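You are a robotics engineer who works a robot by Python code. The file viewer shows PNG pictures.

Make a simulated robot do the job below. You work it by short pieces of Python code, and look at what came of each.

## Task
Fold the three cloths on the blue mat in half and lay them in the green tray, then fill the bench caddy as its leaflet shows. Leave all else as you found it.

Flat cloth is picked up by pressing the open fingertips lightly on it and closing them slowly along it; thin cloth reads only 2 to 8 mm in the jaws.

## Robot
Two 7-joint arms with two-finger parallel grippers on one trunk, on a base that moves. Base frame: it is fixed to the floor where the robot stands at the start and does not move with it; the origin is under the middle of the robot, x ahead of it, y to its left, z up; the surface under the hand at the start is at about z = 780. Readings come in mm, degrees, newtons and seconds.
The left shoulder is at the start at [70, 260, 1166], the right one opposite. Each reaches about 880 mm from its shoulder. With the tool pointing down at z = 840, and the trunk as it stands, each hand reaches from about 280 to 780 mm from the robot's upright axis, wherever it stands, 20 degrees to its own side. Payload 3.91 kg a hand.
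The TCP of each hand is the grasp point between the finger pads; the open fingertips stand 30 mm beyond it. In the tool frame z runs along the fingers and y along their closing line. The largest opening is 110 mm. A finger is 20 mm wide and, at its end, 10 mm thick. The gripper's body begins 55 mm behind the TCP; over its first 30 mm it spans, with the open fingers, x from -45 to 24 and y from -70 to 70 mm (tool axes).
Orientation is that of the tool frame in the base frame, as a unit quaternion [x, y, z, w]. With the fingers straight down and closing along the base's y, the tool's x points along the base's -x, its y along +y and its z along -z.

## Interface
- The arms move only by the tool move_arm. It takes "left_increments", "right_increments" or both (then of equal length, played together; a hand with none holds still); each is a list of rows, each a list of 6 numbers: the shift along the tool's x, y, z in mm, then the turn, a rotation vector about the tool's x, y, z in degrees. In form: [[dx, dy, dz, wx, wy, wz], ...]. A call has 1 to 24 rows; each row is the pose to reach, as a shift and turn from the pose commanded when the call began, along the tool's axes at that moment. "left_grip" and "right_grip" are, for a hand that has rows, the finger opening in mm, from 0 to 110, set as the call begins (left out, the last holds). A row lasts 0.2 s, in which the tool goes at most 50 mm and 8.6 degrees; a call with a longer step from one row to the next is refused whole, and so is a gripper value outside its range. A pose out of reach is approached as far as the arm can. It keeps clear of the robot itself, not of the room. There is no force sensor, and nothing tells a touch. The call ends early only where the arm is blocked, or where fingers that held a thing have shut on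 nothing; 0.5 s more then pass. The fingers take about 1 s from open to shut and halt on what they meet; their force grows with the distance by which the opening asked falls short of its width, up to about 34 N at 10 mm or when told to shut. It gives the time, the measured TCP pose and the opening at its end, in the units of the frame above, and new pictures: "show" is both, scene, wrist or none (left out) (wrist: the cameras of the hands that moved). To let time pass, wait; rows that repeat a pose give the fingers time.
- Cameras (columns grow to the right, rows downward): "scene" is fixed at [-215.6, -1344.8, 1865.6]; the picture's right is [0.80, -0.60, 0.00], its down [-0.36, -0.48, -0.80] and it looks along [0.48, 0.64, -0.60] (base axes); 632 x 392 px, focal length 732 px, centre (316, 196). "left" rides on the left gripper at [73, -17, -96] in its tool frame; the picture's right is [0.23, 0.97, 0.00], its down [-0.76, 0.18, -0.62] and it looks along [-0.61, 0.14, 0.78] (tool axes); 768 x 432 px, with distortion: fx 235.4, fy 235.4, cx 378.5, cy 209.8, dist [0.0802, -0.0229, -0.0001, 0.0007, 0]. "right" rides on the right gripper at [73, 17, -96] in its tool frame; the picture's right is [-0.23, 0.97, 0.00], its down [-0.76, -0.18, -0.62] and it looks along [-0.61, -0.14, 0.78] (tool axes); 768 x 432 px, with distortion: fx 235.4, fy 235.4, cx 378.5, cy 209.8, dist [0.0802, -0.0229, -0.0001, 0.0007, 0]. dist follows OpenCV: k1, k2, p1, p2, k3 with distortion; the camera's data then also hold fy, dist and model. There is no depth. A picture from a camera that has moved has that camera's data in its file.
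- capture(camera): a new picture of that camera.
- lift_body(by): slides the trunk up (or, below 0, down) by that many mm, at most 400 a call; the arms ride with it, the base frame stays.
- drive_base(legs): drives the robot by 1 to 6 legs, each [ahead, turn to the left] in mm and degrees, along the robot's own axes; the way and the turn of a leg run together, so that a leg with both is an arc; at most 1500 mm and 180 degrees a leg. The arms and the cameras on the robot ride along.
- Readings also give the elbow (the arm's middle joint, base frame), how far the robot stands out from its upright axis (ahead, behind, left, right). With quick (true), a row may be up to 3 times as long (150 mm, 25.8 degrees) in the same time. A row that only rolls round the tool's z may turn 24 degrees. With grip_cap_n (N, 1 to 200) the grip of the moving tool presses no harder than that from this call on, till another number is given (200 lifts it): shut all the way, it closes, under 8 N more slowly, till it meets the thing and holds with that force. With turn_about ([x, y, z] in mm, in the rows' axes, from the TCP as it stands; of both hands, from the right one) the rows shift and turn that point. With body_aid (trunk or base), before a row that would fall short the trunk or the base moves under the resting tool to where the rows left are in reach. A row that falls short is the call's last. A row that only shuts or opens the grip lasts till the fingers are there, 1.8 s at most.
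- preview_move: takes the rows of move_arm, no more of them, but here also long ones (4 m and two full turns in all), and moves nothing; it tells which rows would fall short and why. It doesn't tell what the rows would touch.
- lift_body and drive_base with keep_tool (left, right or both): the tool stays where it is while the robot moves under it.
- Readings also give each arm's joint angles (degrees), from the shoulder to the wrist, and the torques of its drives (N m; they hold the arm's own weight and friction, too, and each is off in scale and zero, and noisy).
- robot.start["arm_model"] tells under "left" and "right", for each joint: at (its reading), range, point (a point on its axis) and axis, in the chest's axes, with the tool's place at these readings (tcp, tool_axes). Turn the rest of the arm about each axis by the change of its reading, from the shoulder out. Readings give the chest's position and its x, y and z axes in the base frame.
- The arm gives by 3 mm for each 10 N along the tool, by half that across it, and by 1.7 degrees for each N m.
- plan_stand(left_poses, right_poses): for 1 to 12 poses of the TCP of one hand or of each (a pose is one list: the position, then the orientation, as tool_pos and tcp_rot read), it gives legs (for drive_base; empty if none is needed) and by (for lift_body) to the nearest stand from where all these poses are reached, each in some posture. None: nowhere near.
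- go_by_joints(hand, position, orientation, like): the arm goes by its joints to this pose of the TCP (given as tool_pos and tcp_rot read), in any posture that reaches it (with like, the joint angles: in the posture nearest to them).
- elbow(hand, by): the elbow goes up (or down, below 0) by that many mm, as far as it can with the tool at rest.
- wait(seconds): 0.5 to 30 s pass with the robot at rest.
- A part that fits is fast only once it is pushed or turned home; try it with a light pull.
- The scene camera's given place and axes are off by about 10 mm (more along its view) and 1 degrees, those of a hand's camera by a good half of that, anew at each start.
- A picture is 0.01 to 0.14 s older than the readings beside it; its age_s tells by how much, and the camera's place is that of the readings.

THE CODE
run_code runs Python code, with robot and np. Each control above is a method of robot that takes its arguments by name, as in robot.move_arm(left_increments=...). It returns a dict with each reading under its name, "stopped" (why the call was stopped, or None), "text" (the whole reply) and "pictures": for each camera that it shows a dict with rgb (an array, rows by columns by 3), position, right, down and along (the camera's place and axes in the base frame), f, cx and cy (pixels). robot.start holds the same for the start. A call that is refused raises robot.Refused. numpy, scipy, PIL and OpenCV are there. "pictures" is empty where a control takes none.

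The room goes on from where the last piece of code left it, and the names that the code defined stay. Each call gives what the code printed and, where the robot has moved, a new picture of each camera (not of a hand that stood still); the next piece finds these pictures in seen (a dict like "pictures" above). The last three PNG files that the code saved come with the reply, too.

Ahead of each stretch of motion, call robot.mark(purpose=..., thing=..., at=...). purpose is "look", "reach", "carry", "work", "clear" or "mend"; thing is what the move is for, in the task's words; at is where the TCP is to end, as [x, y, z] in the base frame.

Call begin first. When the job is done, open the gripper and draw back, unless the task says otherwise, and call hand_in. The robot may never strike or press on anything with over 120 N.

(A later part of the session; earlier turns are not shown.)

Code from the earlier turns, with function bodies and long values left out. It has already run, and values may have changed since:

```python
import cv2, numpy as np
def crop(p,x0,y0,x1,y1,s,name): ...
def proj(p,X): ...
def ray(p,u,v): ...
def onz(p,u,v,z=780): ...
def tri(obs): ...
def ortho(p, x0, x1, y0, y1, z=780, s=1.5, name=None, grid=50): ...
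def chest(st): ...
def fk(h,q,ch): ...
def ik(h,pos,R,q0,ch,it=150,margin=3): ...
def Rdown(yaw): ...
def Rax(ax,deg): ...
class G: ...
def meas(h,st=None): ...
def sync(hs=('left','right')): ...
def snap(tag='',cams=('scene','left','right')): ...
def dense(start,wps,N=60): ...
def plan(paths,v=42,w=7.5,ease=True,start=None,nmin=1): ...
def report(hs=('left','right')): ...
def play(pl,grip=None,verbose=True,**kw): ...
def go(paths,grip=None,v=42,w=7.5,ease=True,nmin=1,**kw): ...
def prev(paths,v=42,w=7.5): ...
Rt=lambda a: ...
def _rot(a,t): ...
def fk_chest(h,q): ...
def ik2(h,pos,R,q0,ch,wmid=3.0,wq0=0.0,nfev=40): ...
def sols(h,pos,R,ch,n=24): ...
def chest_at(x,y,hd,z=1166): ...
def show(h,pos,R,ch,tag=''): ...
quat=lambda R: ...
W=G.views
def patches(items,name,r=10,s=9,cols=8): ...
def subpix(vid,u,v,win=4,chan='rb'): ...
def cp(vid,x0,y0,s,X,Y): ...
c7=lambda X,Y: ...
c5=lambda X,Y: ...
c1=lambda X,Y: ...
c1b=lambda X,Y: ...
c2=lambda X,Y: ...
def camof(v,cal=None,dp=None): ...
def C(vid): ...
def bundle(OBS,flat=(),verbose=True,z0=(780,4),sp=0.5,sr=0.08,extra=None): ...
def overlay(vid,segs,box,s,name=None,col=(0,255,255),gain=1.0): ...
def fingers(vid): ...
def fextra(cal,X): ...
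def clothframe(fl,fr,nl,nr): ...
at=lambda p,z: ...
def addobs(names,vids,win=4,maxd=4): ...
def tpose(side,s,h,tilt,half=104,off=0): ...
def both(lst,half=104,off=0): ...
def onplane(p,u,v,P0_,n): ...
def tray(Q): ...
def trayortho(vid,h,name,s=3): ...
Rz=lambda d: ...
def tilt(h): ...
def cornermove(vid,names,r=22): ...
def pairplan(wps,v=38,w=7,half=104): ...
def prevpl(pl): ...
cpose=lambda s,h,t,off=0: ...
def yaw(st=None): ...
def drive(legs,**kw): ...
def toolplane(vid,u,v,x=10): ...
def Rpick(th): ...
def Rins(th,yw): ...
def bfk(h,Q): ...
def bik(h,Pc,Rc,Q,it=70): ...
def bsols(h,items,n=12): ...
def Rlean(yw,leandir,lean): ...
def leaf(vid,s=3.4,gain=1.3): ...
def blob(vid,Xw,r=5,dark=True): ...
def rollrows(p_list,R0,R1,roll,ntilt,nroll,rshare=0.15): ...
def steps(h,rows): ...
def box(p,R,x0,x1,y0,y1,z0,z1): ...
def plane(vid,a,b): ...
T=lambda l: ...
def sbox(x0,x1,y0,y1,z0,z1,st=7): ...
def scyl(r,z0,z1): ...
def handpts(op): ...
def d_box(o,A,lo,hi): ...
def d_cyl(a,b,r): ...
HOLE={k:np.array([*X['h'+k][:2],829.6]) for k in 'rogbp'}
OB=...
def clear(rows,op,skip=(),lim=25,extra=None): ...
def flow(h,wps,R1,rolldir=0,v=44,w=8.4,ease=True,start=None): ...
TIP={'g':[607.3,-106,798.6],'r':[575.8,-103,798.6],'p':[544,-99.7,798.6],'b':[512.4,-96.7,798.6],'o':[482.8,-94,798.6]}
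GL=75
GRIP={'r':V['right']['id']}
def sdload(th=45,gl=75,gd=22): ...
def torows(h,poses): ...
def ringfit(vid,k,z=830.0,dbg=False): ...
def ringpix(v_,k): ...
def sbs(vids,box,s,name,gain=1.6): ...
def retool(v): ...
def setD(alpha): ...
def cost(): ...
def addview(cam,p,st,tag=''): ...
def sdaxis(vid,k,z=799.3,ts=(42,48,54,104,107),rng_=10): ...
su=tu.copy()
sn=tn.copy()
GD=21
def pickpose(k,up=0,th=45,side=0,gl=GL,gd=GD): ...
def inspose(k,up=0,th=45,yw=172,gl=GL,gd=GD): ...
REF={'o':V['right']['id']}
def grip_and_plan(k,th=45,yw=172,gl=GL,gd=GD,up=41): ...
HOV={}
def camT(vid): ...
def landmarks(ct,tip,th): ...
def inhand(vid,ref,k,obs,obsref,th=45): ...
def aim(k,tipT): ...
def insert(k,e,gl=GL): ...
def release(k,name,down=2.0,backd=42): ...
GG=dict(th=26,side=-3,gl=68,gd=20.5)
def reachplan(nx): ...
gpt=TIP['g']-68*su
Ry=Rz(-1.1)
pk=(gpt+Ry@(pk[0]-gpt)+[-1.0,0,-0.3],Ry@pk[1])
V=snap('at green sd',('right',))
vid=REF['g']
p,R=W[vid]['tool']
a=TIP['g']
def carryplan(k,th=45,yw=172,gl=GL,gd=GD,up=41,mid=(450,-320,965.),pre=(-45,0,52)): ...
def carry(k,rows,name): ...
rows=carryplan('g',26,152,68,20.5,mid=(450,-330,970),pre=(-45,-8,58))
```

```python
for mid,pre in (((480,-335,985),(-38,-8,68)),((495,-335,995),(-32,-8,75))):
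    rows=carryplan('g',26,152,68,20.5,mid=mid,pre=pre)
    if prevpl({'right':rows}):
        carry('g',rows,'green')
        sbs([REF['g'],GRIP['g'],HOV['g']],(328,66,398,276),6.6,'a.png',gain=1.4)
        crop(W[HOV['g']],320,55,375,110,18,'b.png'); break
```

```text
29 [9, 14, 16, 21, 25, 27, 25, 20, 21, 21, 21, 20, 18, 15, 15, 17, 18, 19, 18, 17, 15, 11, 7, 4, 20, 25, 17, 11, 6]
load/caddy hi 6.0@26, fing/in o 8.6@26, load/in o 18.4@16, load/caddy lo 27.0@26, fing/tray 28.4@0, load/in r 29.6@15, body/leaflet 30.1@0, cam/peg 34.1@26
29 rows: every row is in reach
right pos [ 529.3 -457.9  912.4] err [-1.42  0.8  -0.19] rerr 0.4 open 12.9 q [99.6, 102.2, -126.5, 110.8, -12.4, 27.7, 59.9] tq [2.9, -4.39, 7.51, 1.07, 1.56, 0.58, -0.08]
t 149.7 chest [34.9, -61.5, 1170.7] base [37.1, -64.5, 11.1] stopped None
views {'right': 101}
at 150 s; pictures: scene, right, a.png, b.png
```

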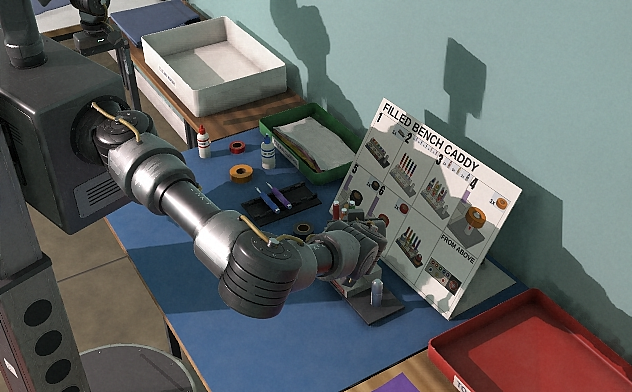

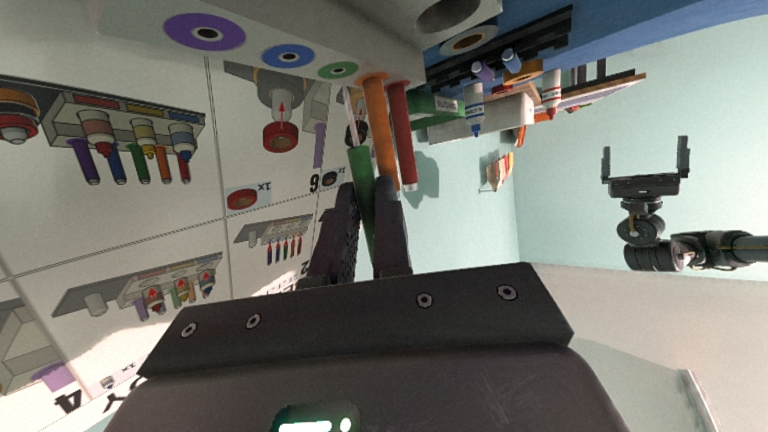

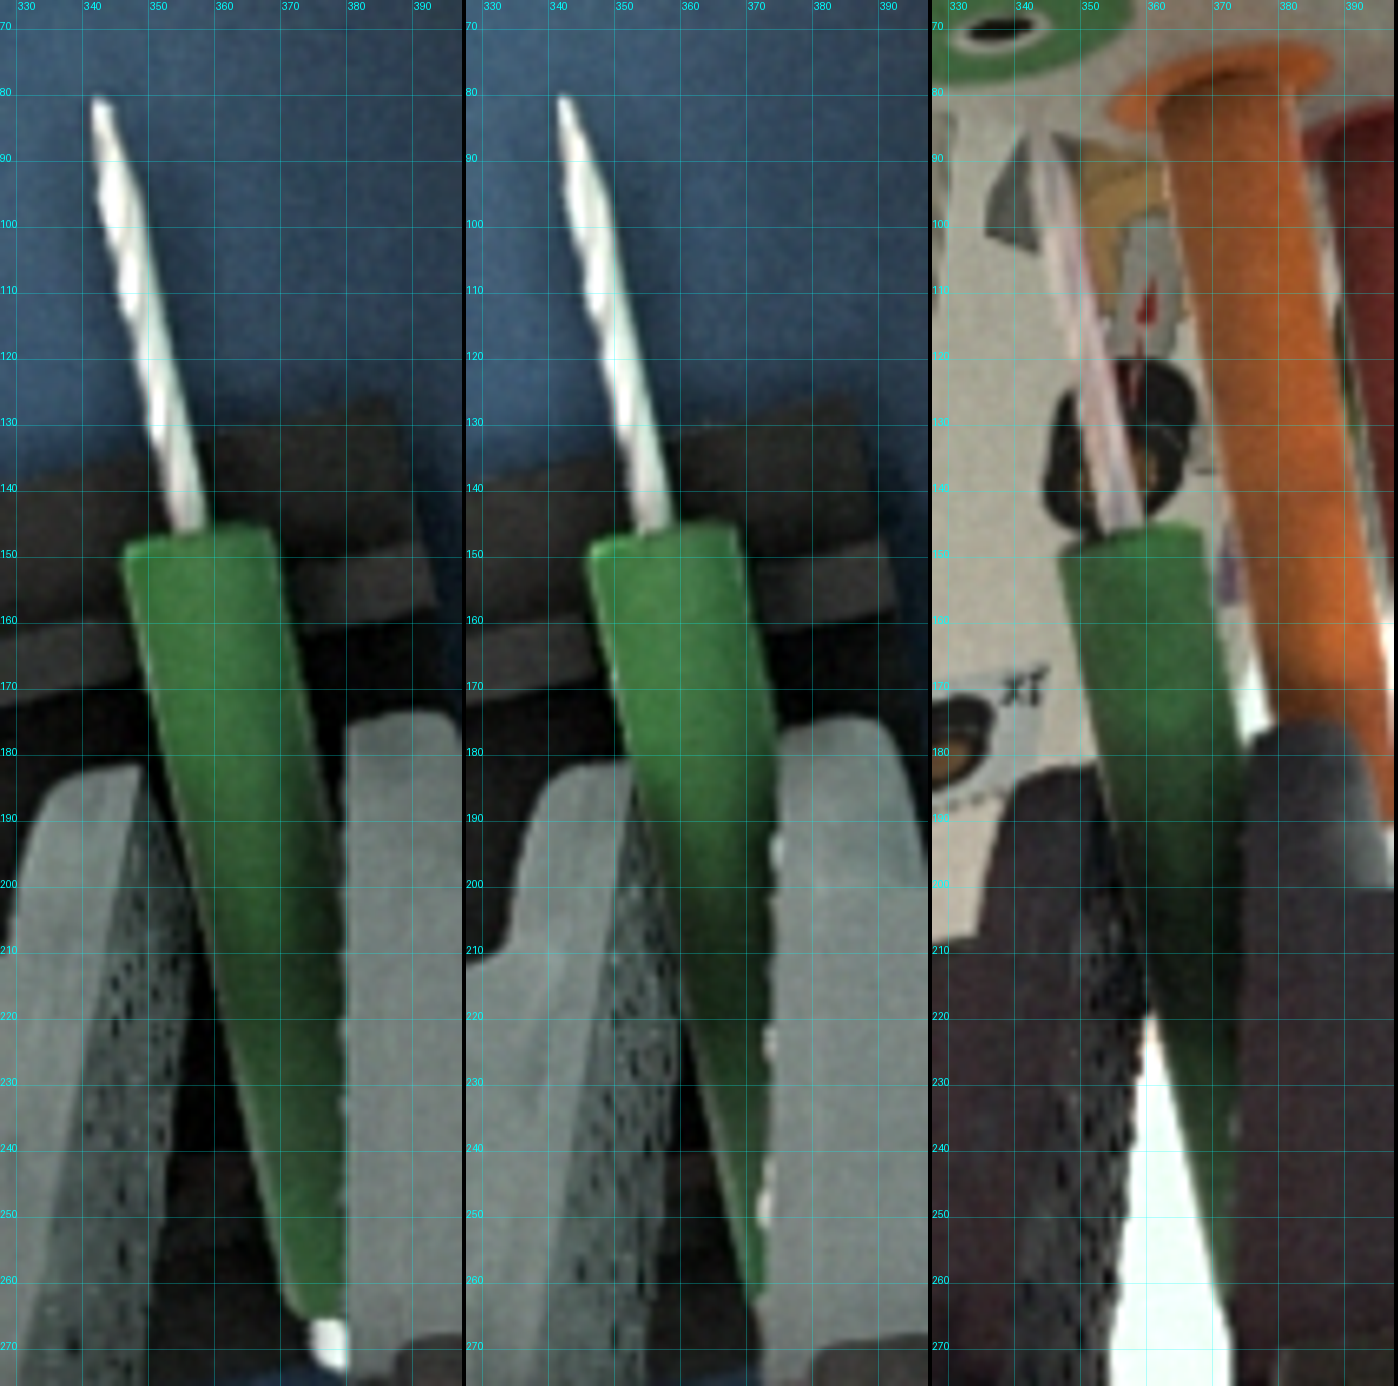

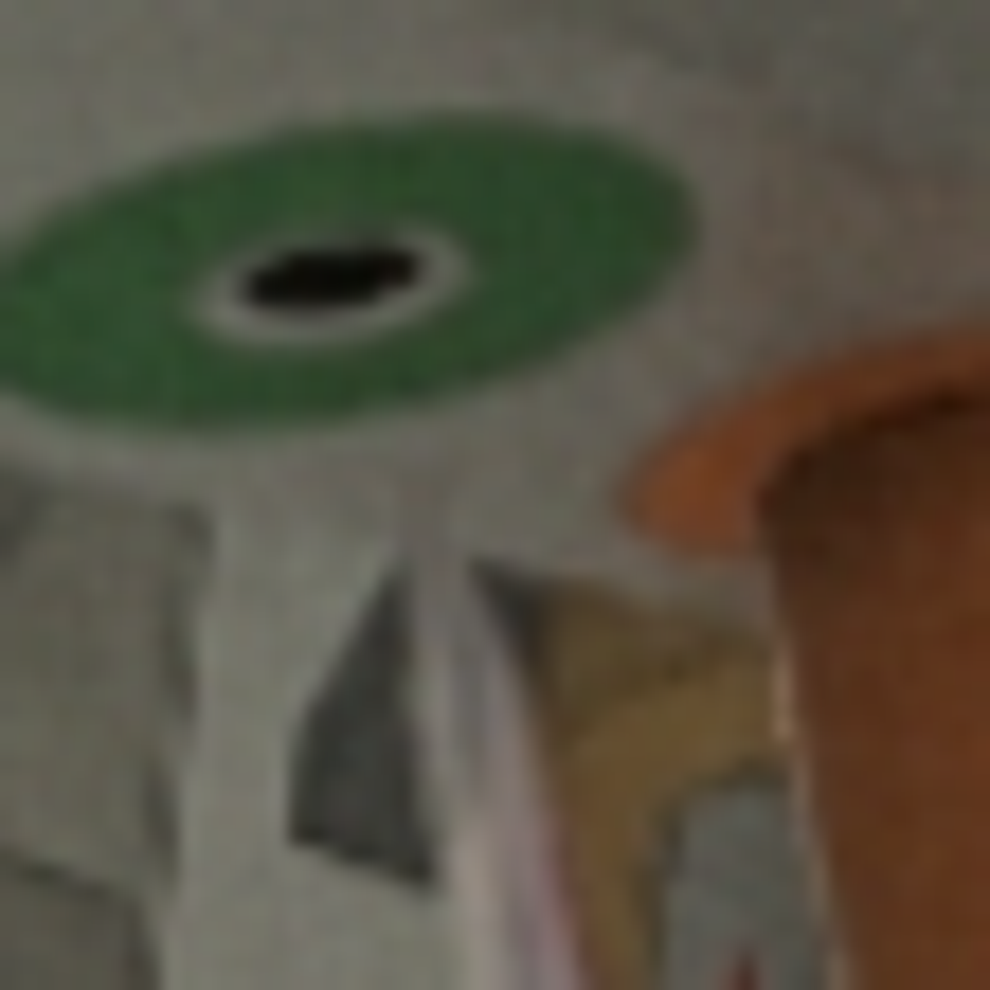

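```python
vid=HOV['g']
for z in (829.2,829.6,830.0,830.4):
    f={k:ringfit(vid,k,z=z) for k in 'gbp'}
    print(z,[(k,(f[k][0]-HOLE[k])[:2].round(2).tolist(),round(f[k][1],2),f[k][2]) for k in f if f[k]],'pitch',np.linalg.norm(f['g'][0]-f['p'][0])/2 if f['p'] and f['g'] else None)
p,R=W[REF['g']]['tool']; t0=R.T@(onz(C(REF['g']),342.8,80.3,799.3)-p); print('ref tip',t0)
tT=onplane(camT(vid),342.9,80.5,t0,[np.sin(np.radians(26)),0,-np.cos(np.radians(26))]); p,R=W[vid]['tool']; tip=p+R@tT; print(tT,tip,tip-HOLE['g'])
dh=C(vid)['position']-HOLE['g']; print(dh)
```

```text
829.2 [('g', [1.24, 1.12], np.float64(11.52), 55), ('b', [1.29, 1.03], np.float64(11.48), 72), ('p', [1.3, 0.92], np.float64(11.55), 72)] pitch 32.104080161221844
829.6 [('g', [0.41, 0.29], np.float64(11.43), 55), ('b', [0.49, 0.45], np.float64(11.39), 72), ('p', [0.52, 0.59], np.float64(11.46), 72)] pitch 31.849824565508378
830.0 [('g', [-0.41, -0.55], np.float64(11.34), 54), ('b', [-0.31, -0.13], np.float64(11.3), 72), ('p', [-0.26, 0.26], np.float64(11.37), 72)] pitch 31.597601552245674
830.4 [('g', [-1.24, -1.38], np.float64(11.25), 54), ('b', [-1.11, -0.72], np.float64(11.21), 72), ('p', [-1.04, -0.07], np.float64(11.28), 72)] pitch 31.34320881995345
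ref tip [61.68  0.33 50.67]
[61.58  0.36 50.62] [ 539.83 -442.25  834.97] [-1.    1.06  5.37]
[-103.31 -104.81   50.26]
at 150 s; pictures: none, as the robot has not moved
```

```python
insert('g',np.array([1.15,-1.0,-5.4]))
```

```text
right pos [ 530.3 -459.5  902.4] err [-1.57  0.2   0.21] rerr 0.4 open 12.9 q [96.5, 100.6, -127.7, 109.4, -8.0, 28.2, 59.8] tq [3.76, -2.94, 7.05, 0.86, 1.64, 0.6, 0.06]
t 150.8 chest [35.0, -61.6, 1173.3] base [37.1, -64.5, 11.1] stopped None
views {'right': 102}
give 0.4
right pos [ 531.  -459.3  874.1] err [-0.87  0.4  -0.09] rerr 0.3 open 12.9 q [82.9, 96.1, -124.3, 106.7, 3.3, 28.5, 60.7] tq [5.02, 2.01, 6.69, 1.85, 1.67, 0.69, 0.0]
t 152.2 chest [35.1, -61.4, 1172.0] base [37.1, -64.5, 11.1] stopped None
views {'right': 103}
give 0.1
at 152 s; pictures: scene, right, a.png, b.png
```

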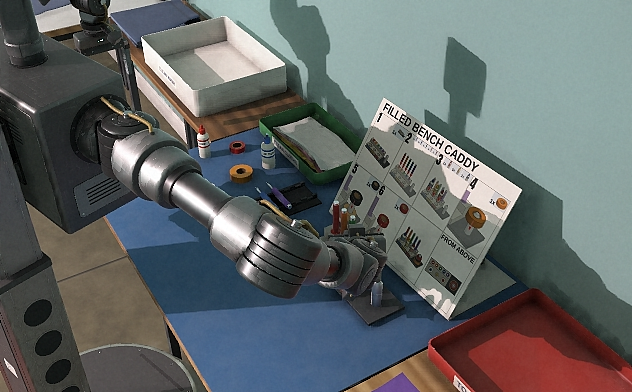

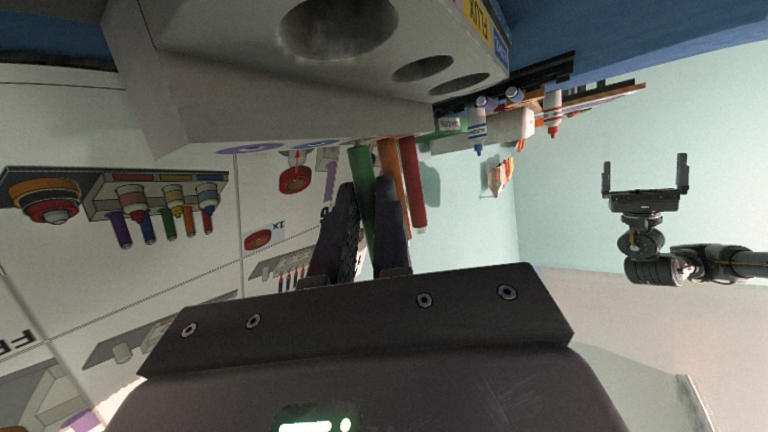

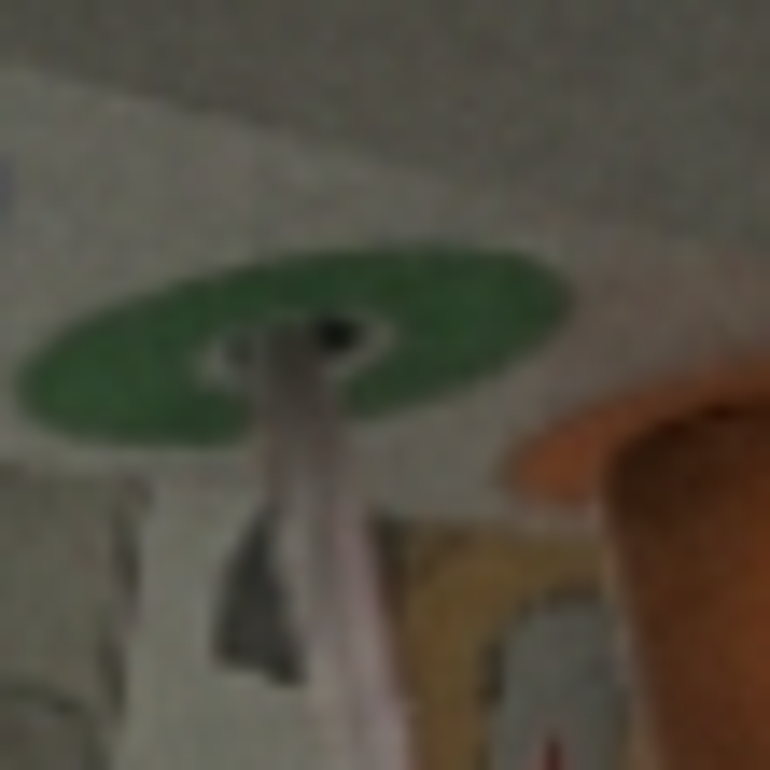

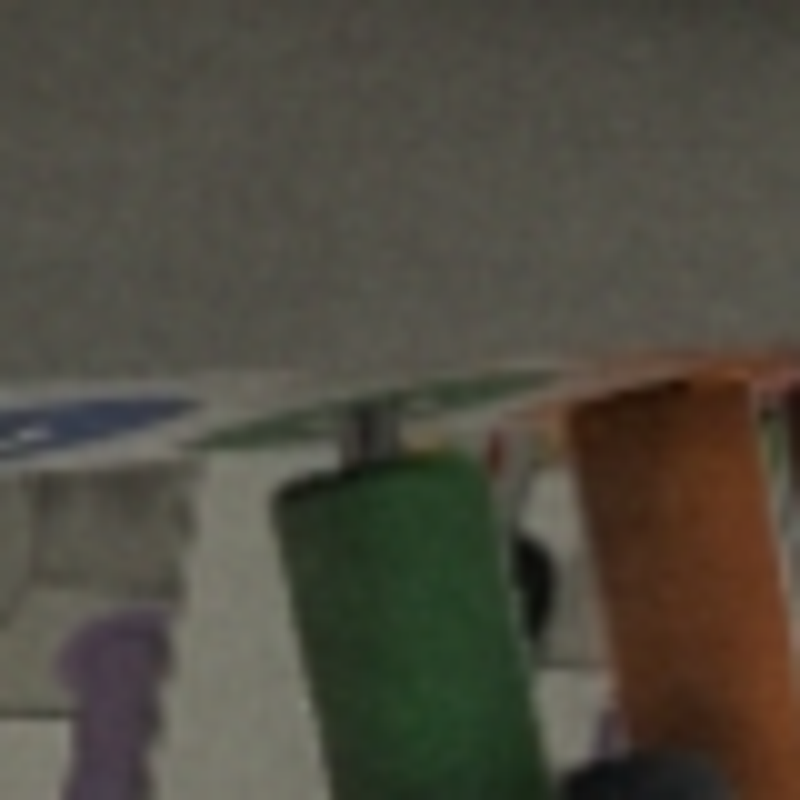

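```python
vid=release('g','green',down=3,backd=40)
TIP['b']=TIP['b']+0.8*sn
def reachplan(nx,mid=(490,-330,955.),first=(-25,6,50)):
    back=G.cmd['right'][0]
    rows=flow('right',[(back+first,.13),(np.array(mid),.5),(nx[0]+[-8,-25,52],.87),(nx[0],1)],nx[1],-1,w=8.45)
    print(len(rows),[s_[0] for s_ in steps('right',rows)]); print(clear(rows,22,lim=45)); return rows
rows=reachplan(pickpose('b',40),mid=(492,-360,965.),first=(-14,0,55)); ok=prevpl({'right':rows})
```

```text
right pos [ 510.3 -489.2  888.8] err [-1.83  0.55  0.08] rerr 0.4 open 21.9 q [82.2, 101.5, -120.3, 106.4, -1.6, 33.5, 58.8] tq [2.79, 1.79, 6.92, 0.79, 1.5, 0.72, 0.07]
t 154.7 chest [35.1, -61.5, 1172.1] base [37.1, -64.5, 11.1] stopped None
views {'scene': 104, 'right': 105}
25 [15, 22, 16, 7, 7, 11, 15, 17, 19, 19, 19, 18, 16, 17, 19, 20, 20, 20, 19, 18, 16, 15, 18, 20, 11]
fing/in g 19.3@0, fing/sd b 21.7@24, fing/sd p 21.9@24, fing/in o 38.8@8, fing/rack 41.9@24, fing/in r 41.9@10
25 rows: every row is in reach
at 155 s; pictures: scene, right
```

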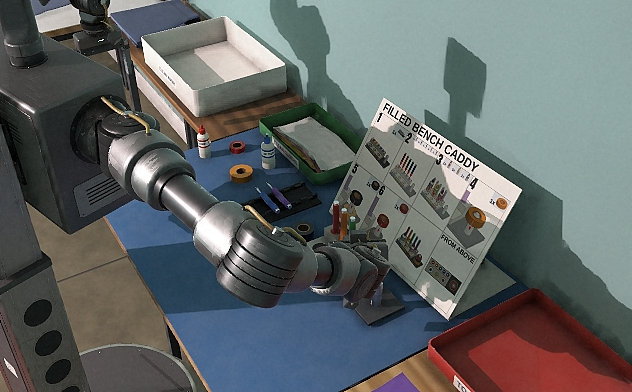

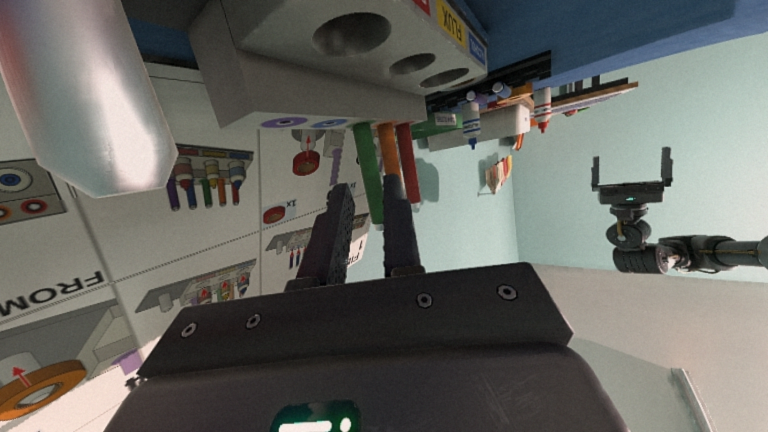

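```python
def playsplit(rows,grip=None,tail=3):
    n=len(rows) if len(rows)<=24 else min(24,len(rows)-tail)
    play({'right':rows[:n]},grip=grip,verbose=not rows[n:])
    if rows[n:] and not G.st['stopped']: play({'right':rows[n:]})
back=G.cmd['right'][0]; nx=pickpose('b',40)
r2=flow('right',[(back+[-14,0,55],.13),(np.array([492,-360,965.]),.5),(nx[0]+[-8,-25,52],.87),(nx[0],1)],nx[1],-1,w=8.58,ease=False)
rr=np.array(torows('right',r2)); mx=np.linalg.norm(np.diff(np.vstack([np.zeros(3),rr[:,3:]]),axis=0),axis=1).max(); print(len(r2),mx,max(s_[1] for s_ in steps('right',r2)))
if len(r2)<=24 and mx<8.59: rows=r2
robot.mark(purpose='reach',thing='blue screwdriver',at=[float(x) for x in pickpose('b')[0]])
playsplit(rows,grip={'right':18.7})
V=snap('over blue sd',('scene','right')); vid=V['right']['id']
for k in 'bp': print(k,sdaxis(vid,k,ts=(40,44,48,70,104) if k!='b' else (40,44)))
ortho(C(vid),490,570,-225,-85,z=799.3,s=8,name='a.png',grid=10); print(TIP)
```

```text
24 8.95442579115059 8.3
right pos [ 508.5 -183.6  854.1] err [ 0.74  1.15 -0.05] rerr 0.5 open 18.9 q [69.3, 62.3, -92.5, 122.5, -33.9, -3.5, -114.4] tq [13.77, 3.53, 7.03, 1.86, 1.37, 0.38, 0.13]
t 160.5 chest [35.2, -61.3, 1173.3] base [37.1, -64.5, 11.1] stopped None
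views {'scene': 106, 'right': 107}
b [(12, 0.71), (18, 0.96), (24, 1.27), (30, 0.98), (40, 0.7, 15.0), (44, 0.5, 14.8)]
p [(12, 0.99), (18, 1.06), (24, 0.85), (30, 1.27), (40, 1.0, 14.6), (44, 0.8, 14.8), (48, 0.9, 15.0), (70, 0.95, 14.7), (104, 1.0, 14.6)]
{'g': array([ 610.51, -104.35,  799.3 ]), 'r': [575.8, -103, 798.6], 'p': array([547.81, -98.31, 799.3 ]), 'b': array([516.06, -95.28, 799.3 ]), 'o': array([483.14, -92.1 , 799.3 ])}
at 160 s; pictures: scene, right, a.png
```

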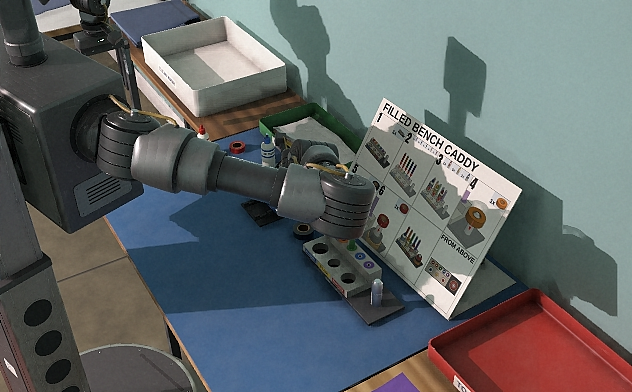

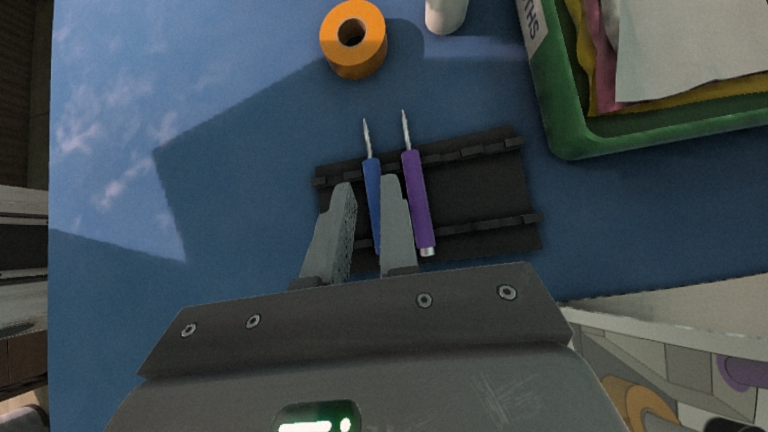

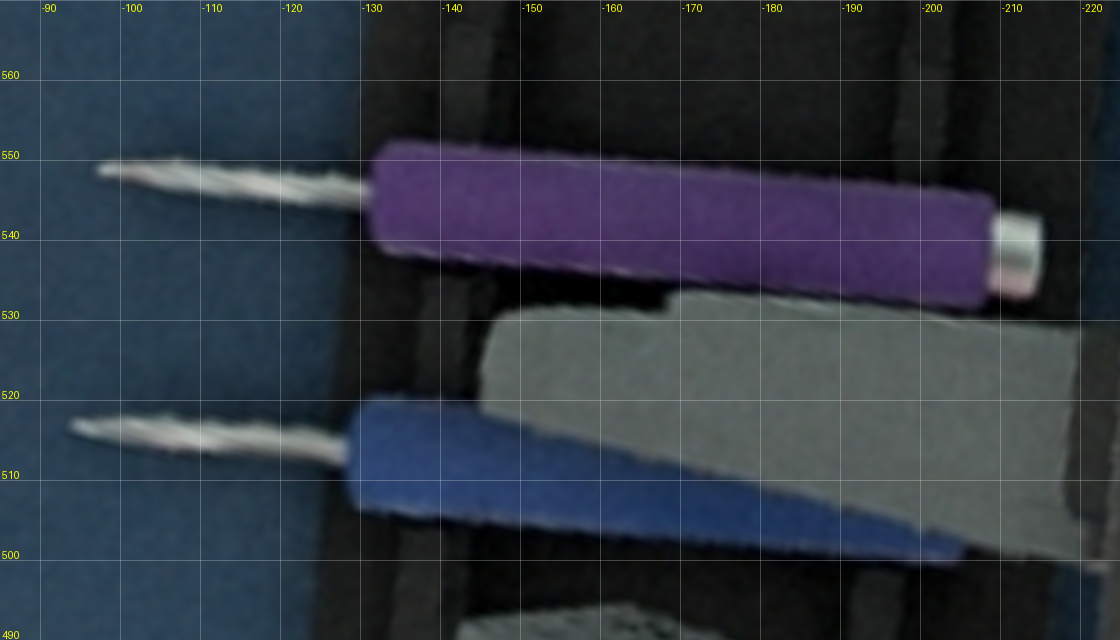

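```python
def descend(k,dx):
    pk=pickpose(k); pk=(pk[0]+[dx,0,0],pk[1])
    go({'right':[(pk[0]+[0,0,14],pk[1]),pk]},v=[20,9])
    REF[k]=vid=snap('at sd '+k,('right',))['right']['id']
    p,R=W[vid]['tool']; a=TIP[k]; ax=sdaxis(vid,k,ts=(40,44,48,52)); off=np.mean([x[1] for x in ax[4:]])
    g=R.T@(a-GL*su+off*sn-p); print('grasp point in tool',g,ax); return g
g=descend('b',-0.4)
if abs(g[1])<1.3 and 19<g[2]<23:
    play({'right':[G.cmd['right']]},grip={'right':0},grip_cap_n=25)
    GRIP['b']=snap('grip sd b',('right',))['right']['id']; del OB['sd b']
    rows=carryplan('b',45,168,mid=(475,-335,970),pre=(-42,0,58)); prevpl({'right':rows+[inspose('b',0,45,168)]})
    print('seated:',clear([inspose('b',0,45,168)],22,lim=40))
```

```text
right pos [ 507.5 -183.6  813.6] err [ 0.14  1.15 -0.55] rerr 0.4 open 18.9 q [66.0, 60.6, -96.3, 118.5, -28.5, -4.0, -119.4] tq [13.78, 3.97, 7.0, 2.94, 1.48, 0.39, 0.0]
t 161.6 chest [35.1, -61.4, 1172.1] base [37.1, -64.5, 11.1] stopped None
views {'right': 108}
grasp point in tool [-0.36  0.19 19.85] [(12, 0.64), (18, 0.63), (24, 0.33), (30, 0.03), (40, 0.2, 14.8), (44, 0.15, 14.5), (48, 0.1, 14.6), (52, 0.1, 14.8)]
right pos [ 508.  -184.2  814.2] err [0.64 0.55 0.05] rerr 0.3 open 12.9 q [66.1, 60.6, -96.2, 118.4, -28.6, -3.8, -119.3] tq [13.9, 3.62, 6.57, 2.1, 1.23, 0.38, 0.06]
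t 162.7 chest [34.9, -61.4, 1172.1] base [37.1, -64.5, 11.1] stopped None
views {'right': 109}
27 [9, 14, 16, 20, 23, 23, 20, 17, 18, 18, 18, 17, 17, 17, 21, 23, 24, 23, 21, 17, 12, 5, 17, 25, 16, 11, 6]
load/caddy hi 6.0@24, load/in g 9.3@16, load/in o 10.3@15, fing/in g 11.1@24, load/in r 12.0@14, fing/sd p 23.1@0, load/caddy lo 27.0@24
28 rows: every row is in reach
seated: fing/in g 11.6@0, fing/caddy hi 26.6@0, cam/peg 39.5@0
at 163 s; pictures: scene, right
```

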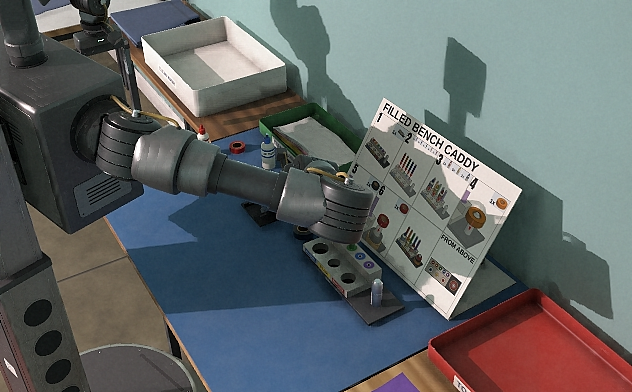

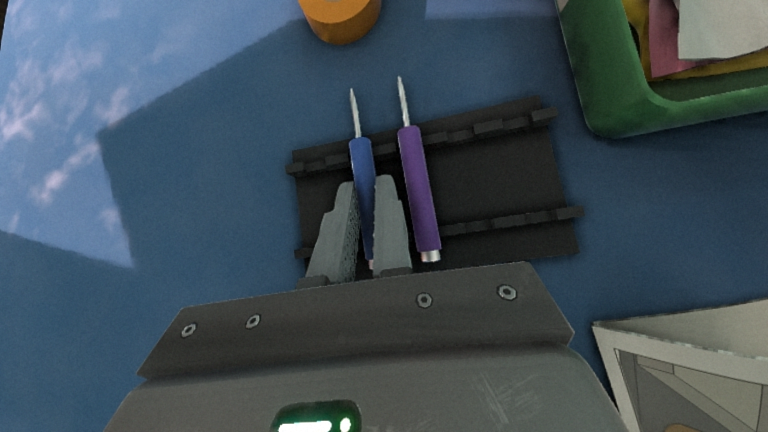

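```python
rows=carryplan('b',45,168,mid=(478,-340,995),pre=(-36,-4,74))
if prevpl({'right':rows}):
    carry('b',rows,'blue')
    sbs([REF['b'],GRIP['b'],HOV['b']],(335,72,395,272),6.6,'a.png',gain=1.4)
    crop(W[HOV['b']],325,55,380,110,18,'b.png')
```

```text
28 [9, 14, 16, 22, 25, 25, 23, 19, 19, 19, 19, 18, 17, 16, 19, 22, 23, 23, 22, 19, 14, 9, 6, 23, 24, 17, 11, 6]
load/caddy hi 6.0@25, fing/in g 11.1@25, load/in g 11.5@16, load/in o 13.5@15, load/in r 19.4@14, fing/sd p 22.7@0, load/caddy lo 27.0@25
28 rows: every row is in reach
right pos [ 531.9 -488.2  925.8] err [-1.54  1.15  0.35] rerr 0.4 open 12.9 q [78.8, 94.4, -89.9, 102.1, -48.5, 33.5, 45.1] tq [7.62, 3.4, 8.09, -0.01, 1.01, 0.7, 0.05]
t 170.5 chest [34.9, -61.6, 1172.2] base [37.1, -64.5, 11.1] stopped None
views {'right': 110}
at 170 s; pictures: scene, right, a.png, b.png
```

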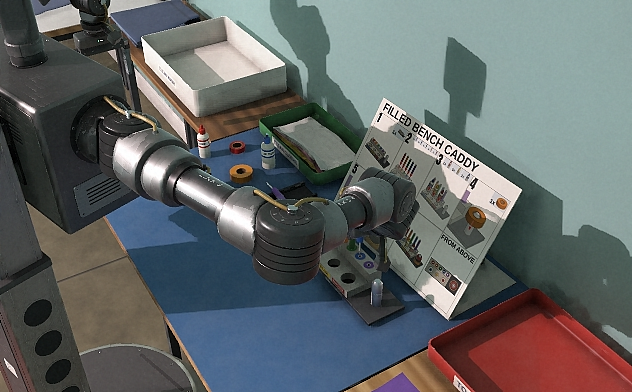

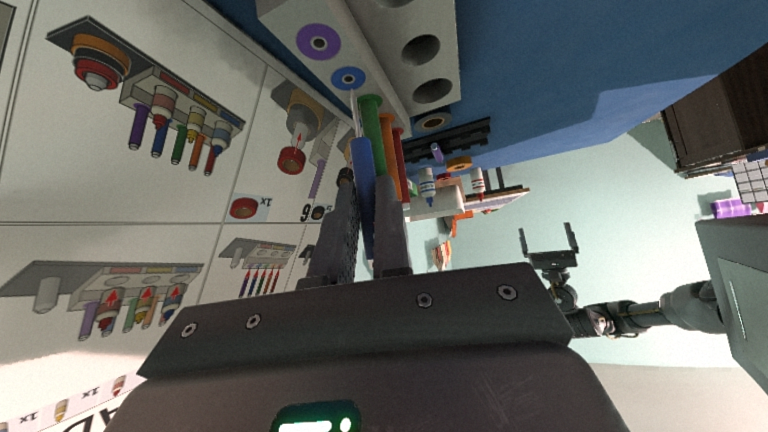

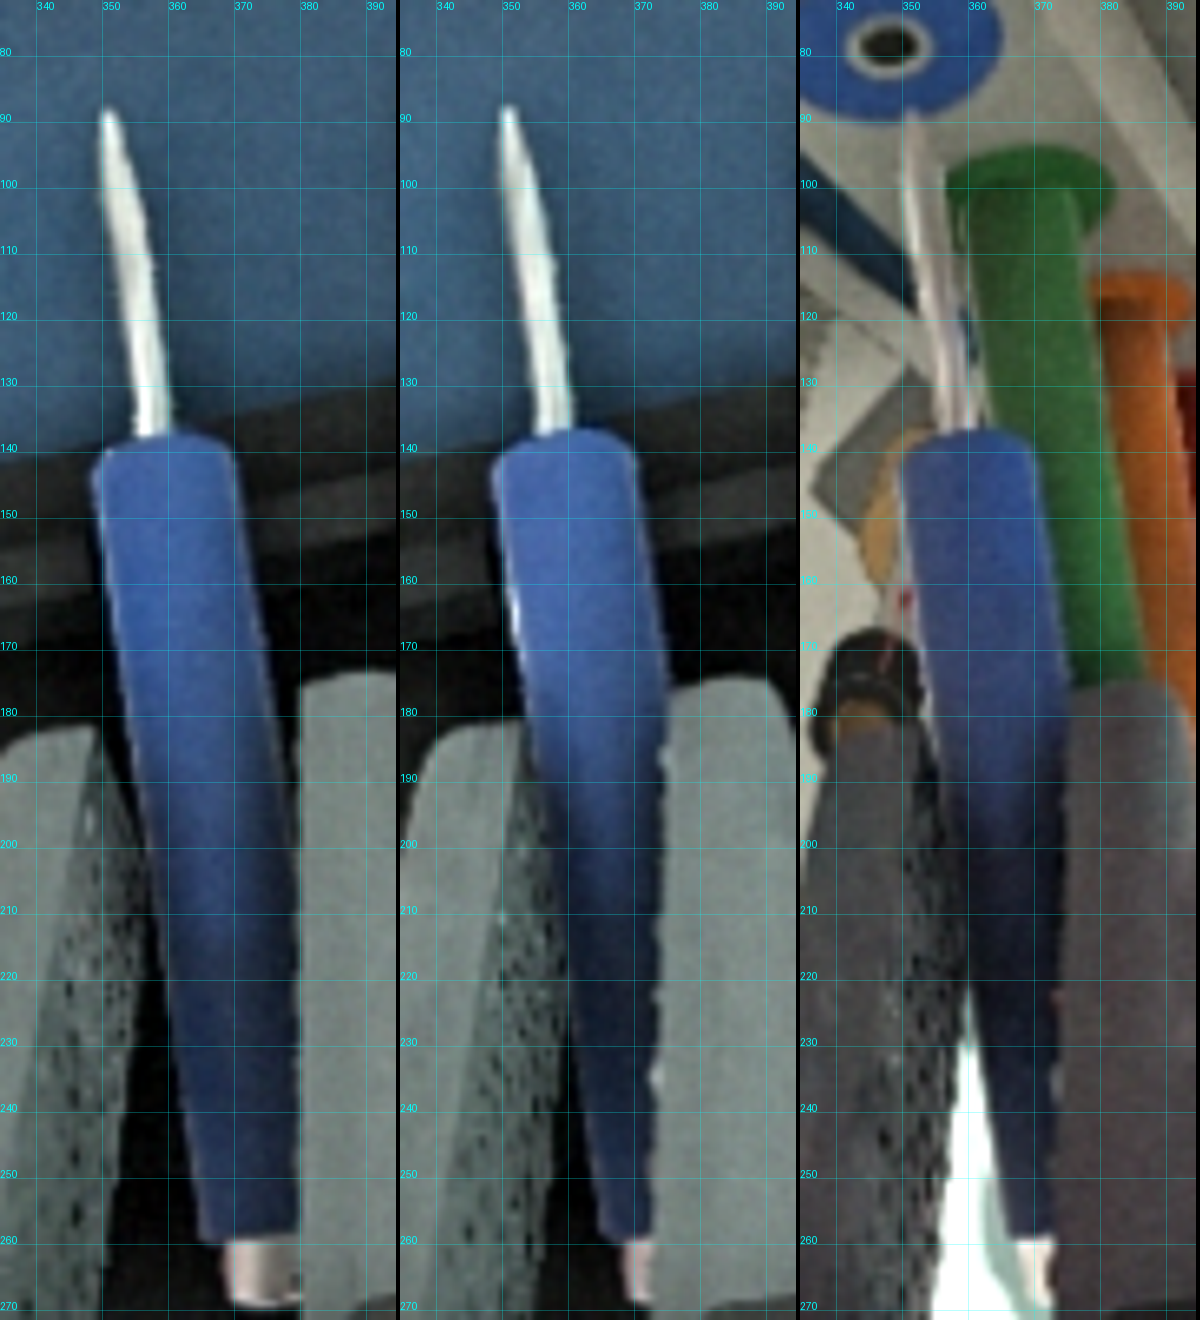

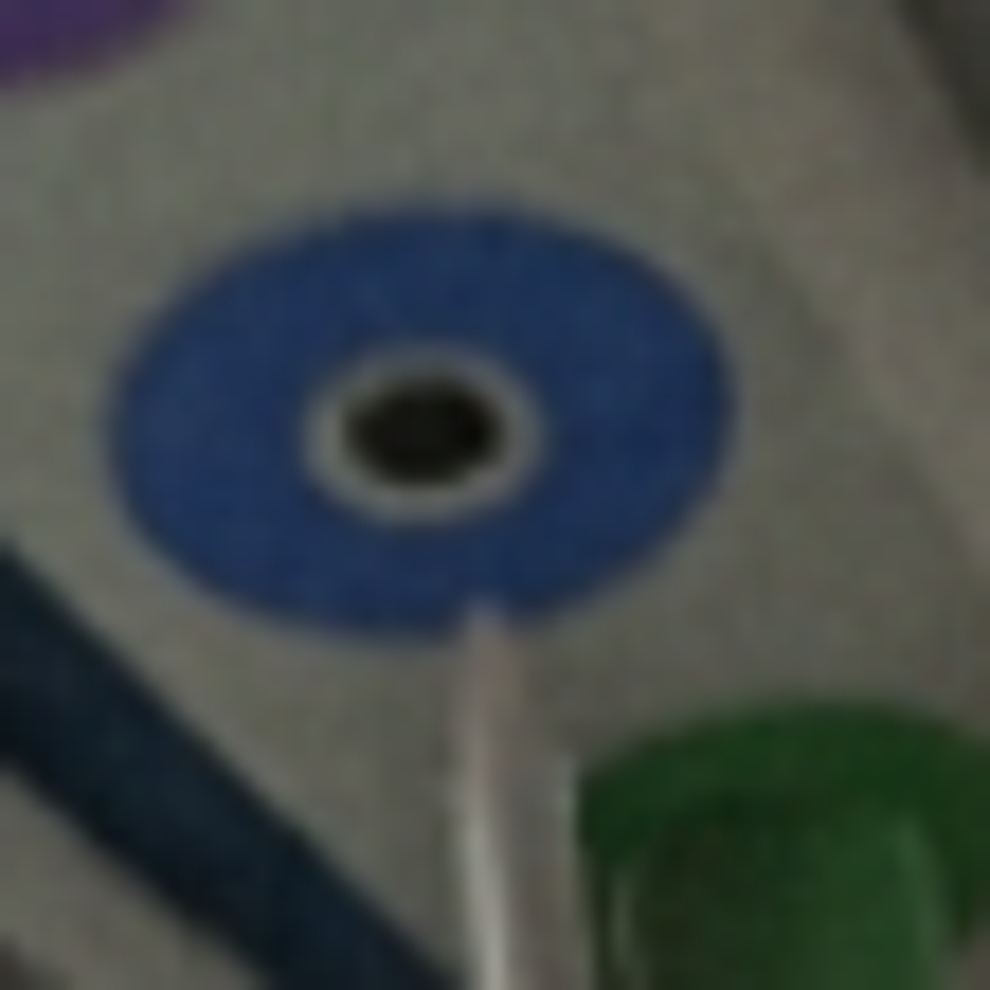

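```python
obs=[(351.4,87.9),136.7,258.9]
t1,_=inhand(HOV['b'],GRIP['b'],'b',obs,[(351.0,87.4),136.4,259.2]); t2,_=inhand(HOV['b'],REF['b'],'b',obs,[(350.9,88.1),137.0,259.2])
e=aim('b',(t1+t2)/2)
if np.hypot(e[0],e[1])<3.5: insert('b',e+[0,0,-0.8])
```

```text
ref tip [53.15  0.   74.4 ] slide/shift/swing [ 0.03 -0.13  0.43] tip [52.68  0.   74.91] on ray [52.71  0.23 74.98]
ref tip [52.95  0.   73.38] slide/shift/swing [0.16 0.03 0.03] tip [53.06  0.   73.51] on ray [52.97  0.45 73.52]
tip [ 536.95 -473.43  836.04] ring (array([ 538.21, -474.02,  829.6 ]), np.float64(11.449885547485197), 72) move [ 1.27 -0.58 -6.44]
right pos [ 533.5 -489.4  913.9] err [-1.21  0.53  0.69] rerr 0.4 open 12.9 q [77.5, 93.7, -91.2, 101.1, -46.4, 33.5, 44.4] tq [5.97, 3.32, 7.84, -0.15, 1.08, 0.68, -0.03]
t 171.5 chest [35.1, -61.6, 1172.2] base [37.1, -64.5, 11.1] stopped None
views {'right': 111}
give 0.3
right pos [ 533.7 -489.   885.8] err [-1.01  0.93  0.59] rerr 0.4 open 12.9 q [74.3, 92.4, -94.1, 99.6, -40.9, 33.0, 43.5] tq [6.95, 4.87, 7.56, 0.38, 1.07, 0.52, 0.06]
t 172.9 chest [35.0, -61.6, 1172.2] base [37.1, -64.5, 11.1] stopped None
views {'right': 112}
give 0.2
at 173 s; pictures: scene, right, a.png, b.png
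```

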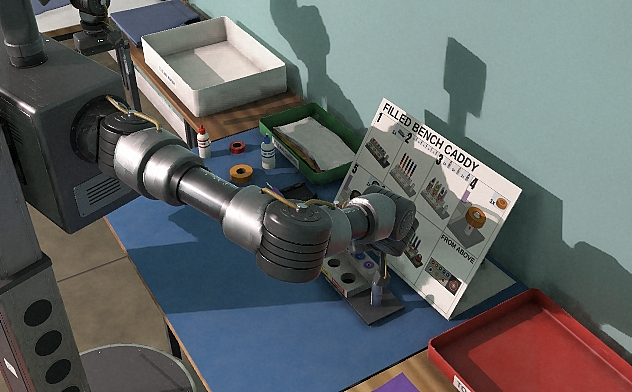

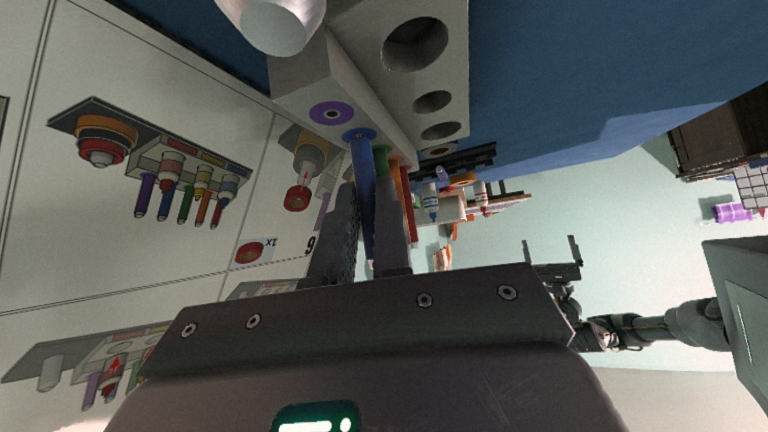

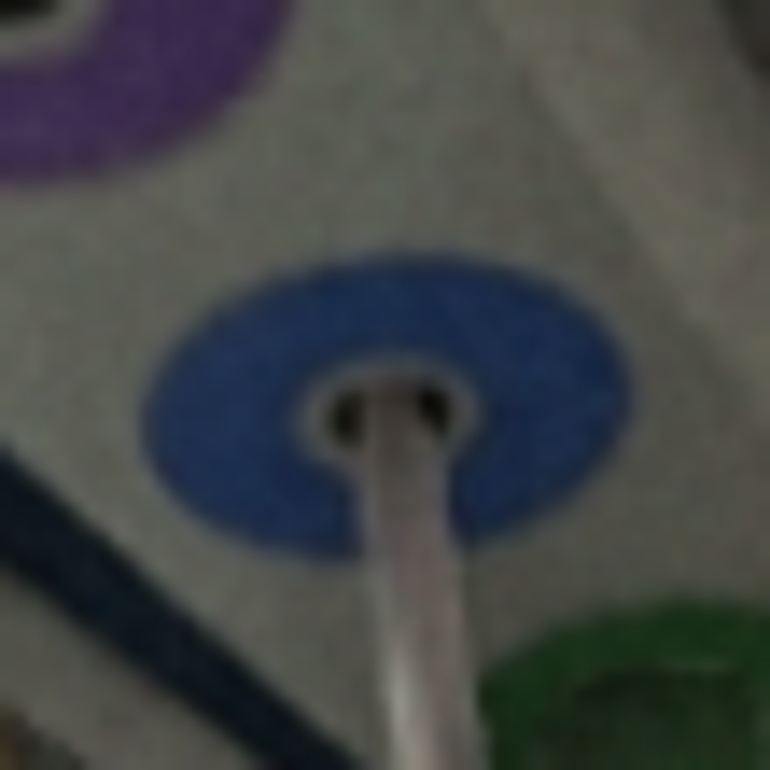

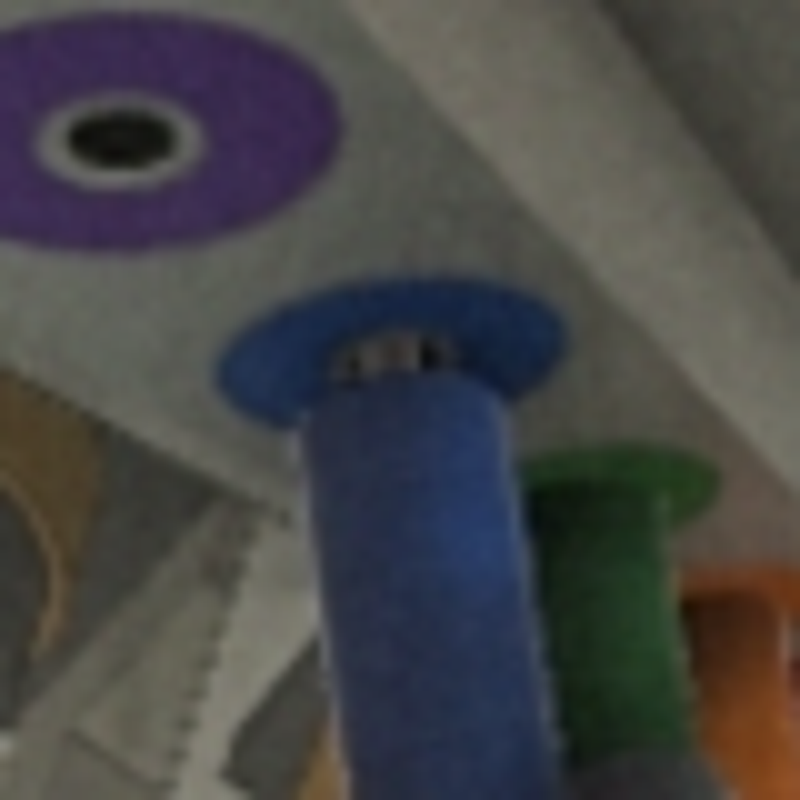

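```python
vid=release('b','blue',down=2.5)
TIP['p']=TIP['p']+0.4*sn
rows=reachplan(pickpose('p',40),mid=(488,-360,965.),first=(-22,4,52))
if prevpl({'right':rows}):
    robot.mark(purpose='reach',thing='purple screwdriver',at=[float(x) for x in pickpose('p')[0]])
    playsplit(rows,grip={'right':18.7})
    V=snap('over purple sd',('scene','right')); vid=V['right']['id']
    print(sdaxis(vid,'p',ts=(40,44)))
    ortho(C(vid),515,575,-225,-85,z=799.3,s=8,name='a.png',grid=10); print(TIP['p'])
```

```text
right pos [ 524.5 -517.6  912.9] err [-1.38  0.69  0.5 ] rerr 0.4 open 21.9 q [75.7, 95.3, -90.0, 97.5, -48.4, 37.0, 39.8] tq [5.14, 4.94, 7.75, 0.02, 0.96, 0.75, 0.05]
t 175.4 chest [35.1, -61.6, 1172.2] base [37.1, -64.5, 11.1] stopped None
views {'scene': 113, 'right': 114}
24 [16, 24, 15, 5, 10, 15, 19, 22, 23, 23, 22, 19, 18, 20, 21, 21, 21, 21, 19, 18, 16, 19, 21, 12]
fing/in b 11.4@0, fing/sd p 21.8@23, fing/in g 38.9@6, body/in r 40.0@18, wrist/in r 40.7@23, fing/rack 41.9@23, fing/in o 44.6@7
24 rows: every row is in reach
right pos [ 540.7 -186.5  854.4] err [0.79 1.31 0.25] rerr 0.3 open 18.9 q [72.0, 60.5, -93.5, 116.3, -34.5, 1.2, -115.2] tq [14.57, 2.64, 6.96, 2.02, 1.48, 0.39, 0.08]
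t 180.8 chest [34.9, -61.4, 1172.8] base [37.1, -64.5, 11.1] stopped None
views {'scene': 115, 'right': 116}
[(12, 0.06), (18, -0.2), (24, 0.01), (30, -0.22), (40, -0.0, 15.0), (44, -0.1, 14.8)]
[548.21 -98.35 799.3 ]
at 181 s; pictures: scene, right, a.png
```

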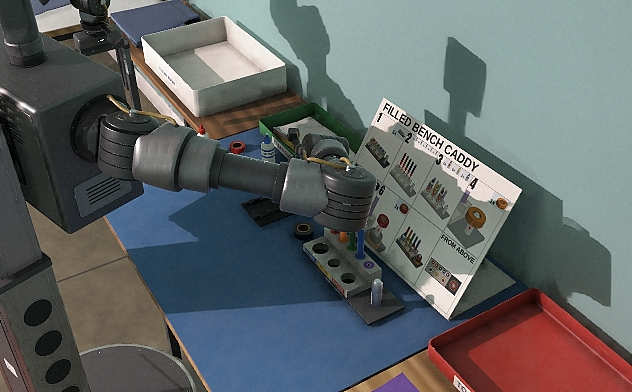

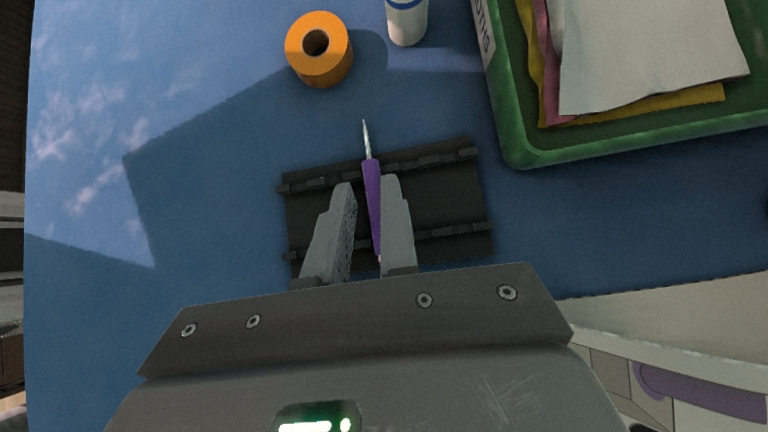

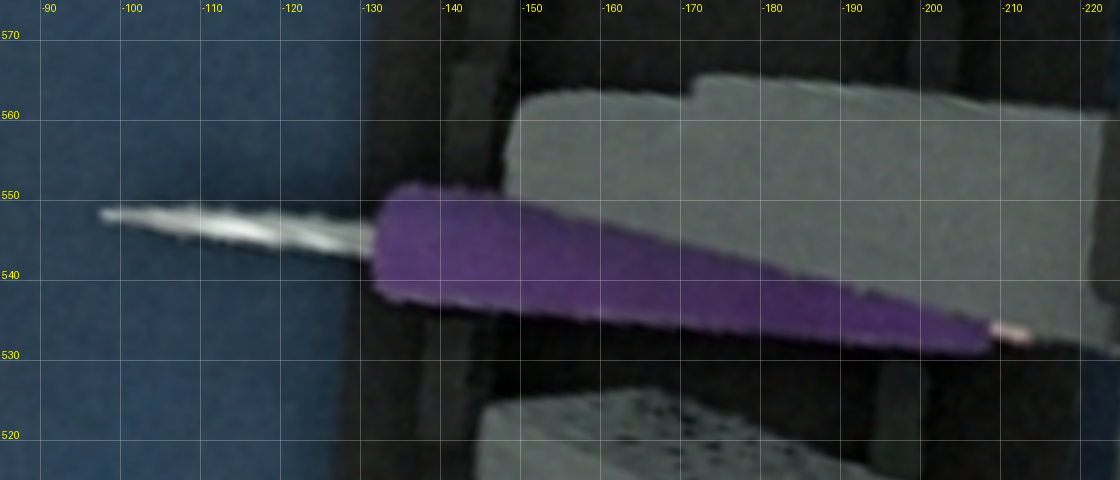

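```python
for th in (45,41,38):
    print(th,clear([pickpose('p',0,th=th)],19,skip=('sd p',),lim=45))
print('blue was',clear([pickpose('b',0)],19,skip=('sd p',),lim=45))
p,R=W[vid]['tool']
circ=lambda r,z:[p+R@np.array([r*np.cos(a),r*np.sin(a),z]) for a in np.linspace(0,6.3,30)]
overlay(115,[circ(54,-135),circ(54,-250),circ(54,-190)]+[[HOLE[k],HOLE[k]+[0,0,82]] for k in 'rogb'],(260,110,420,290),6,'a.png',gain=1.6)
p,R=W[110]['tool']; u_,v_=proj(C(113),p-150*R[:,2]); 
p,R=W[55]['tool']
overlay(53,[circ(54,-135),circ(54,-250),circ(54,-190)],(170,170,310,350),6,'b.png',gain=1.6)
```

```text
45 fing/rack 1.9@0, fing/mat 5.9@0, wrist/in r 13.2@0, body/blk 28.0@0, wrist/in o 32.5@0, body/leaflet 39.0@0, body/mat 41.2@0
41 fing/rack 1.9@0, fing/mat 5.9@0, wrist/in r 27.8@0, body/blk 34.0@0, body/leaflet 42.1@0
38 fing/rack 2.1@0, fing/mat 6.1@0, body/blk 38.6@0, wrist/in r 38.8@0, body/leaflet 44.4@0
blue was fing/rack 1.9@0, fing/mat 5.9@0, body/blk 28.0@0, wrist/in r 29.5@0, body/mat 41.2@0
at 181 s; pictures: a.png, b.png
```

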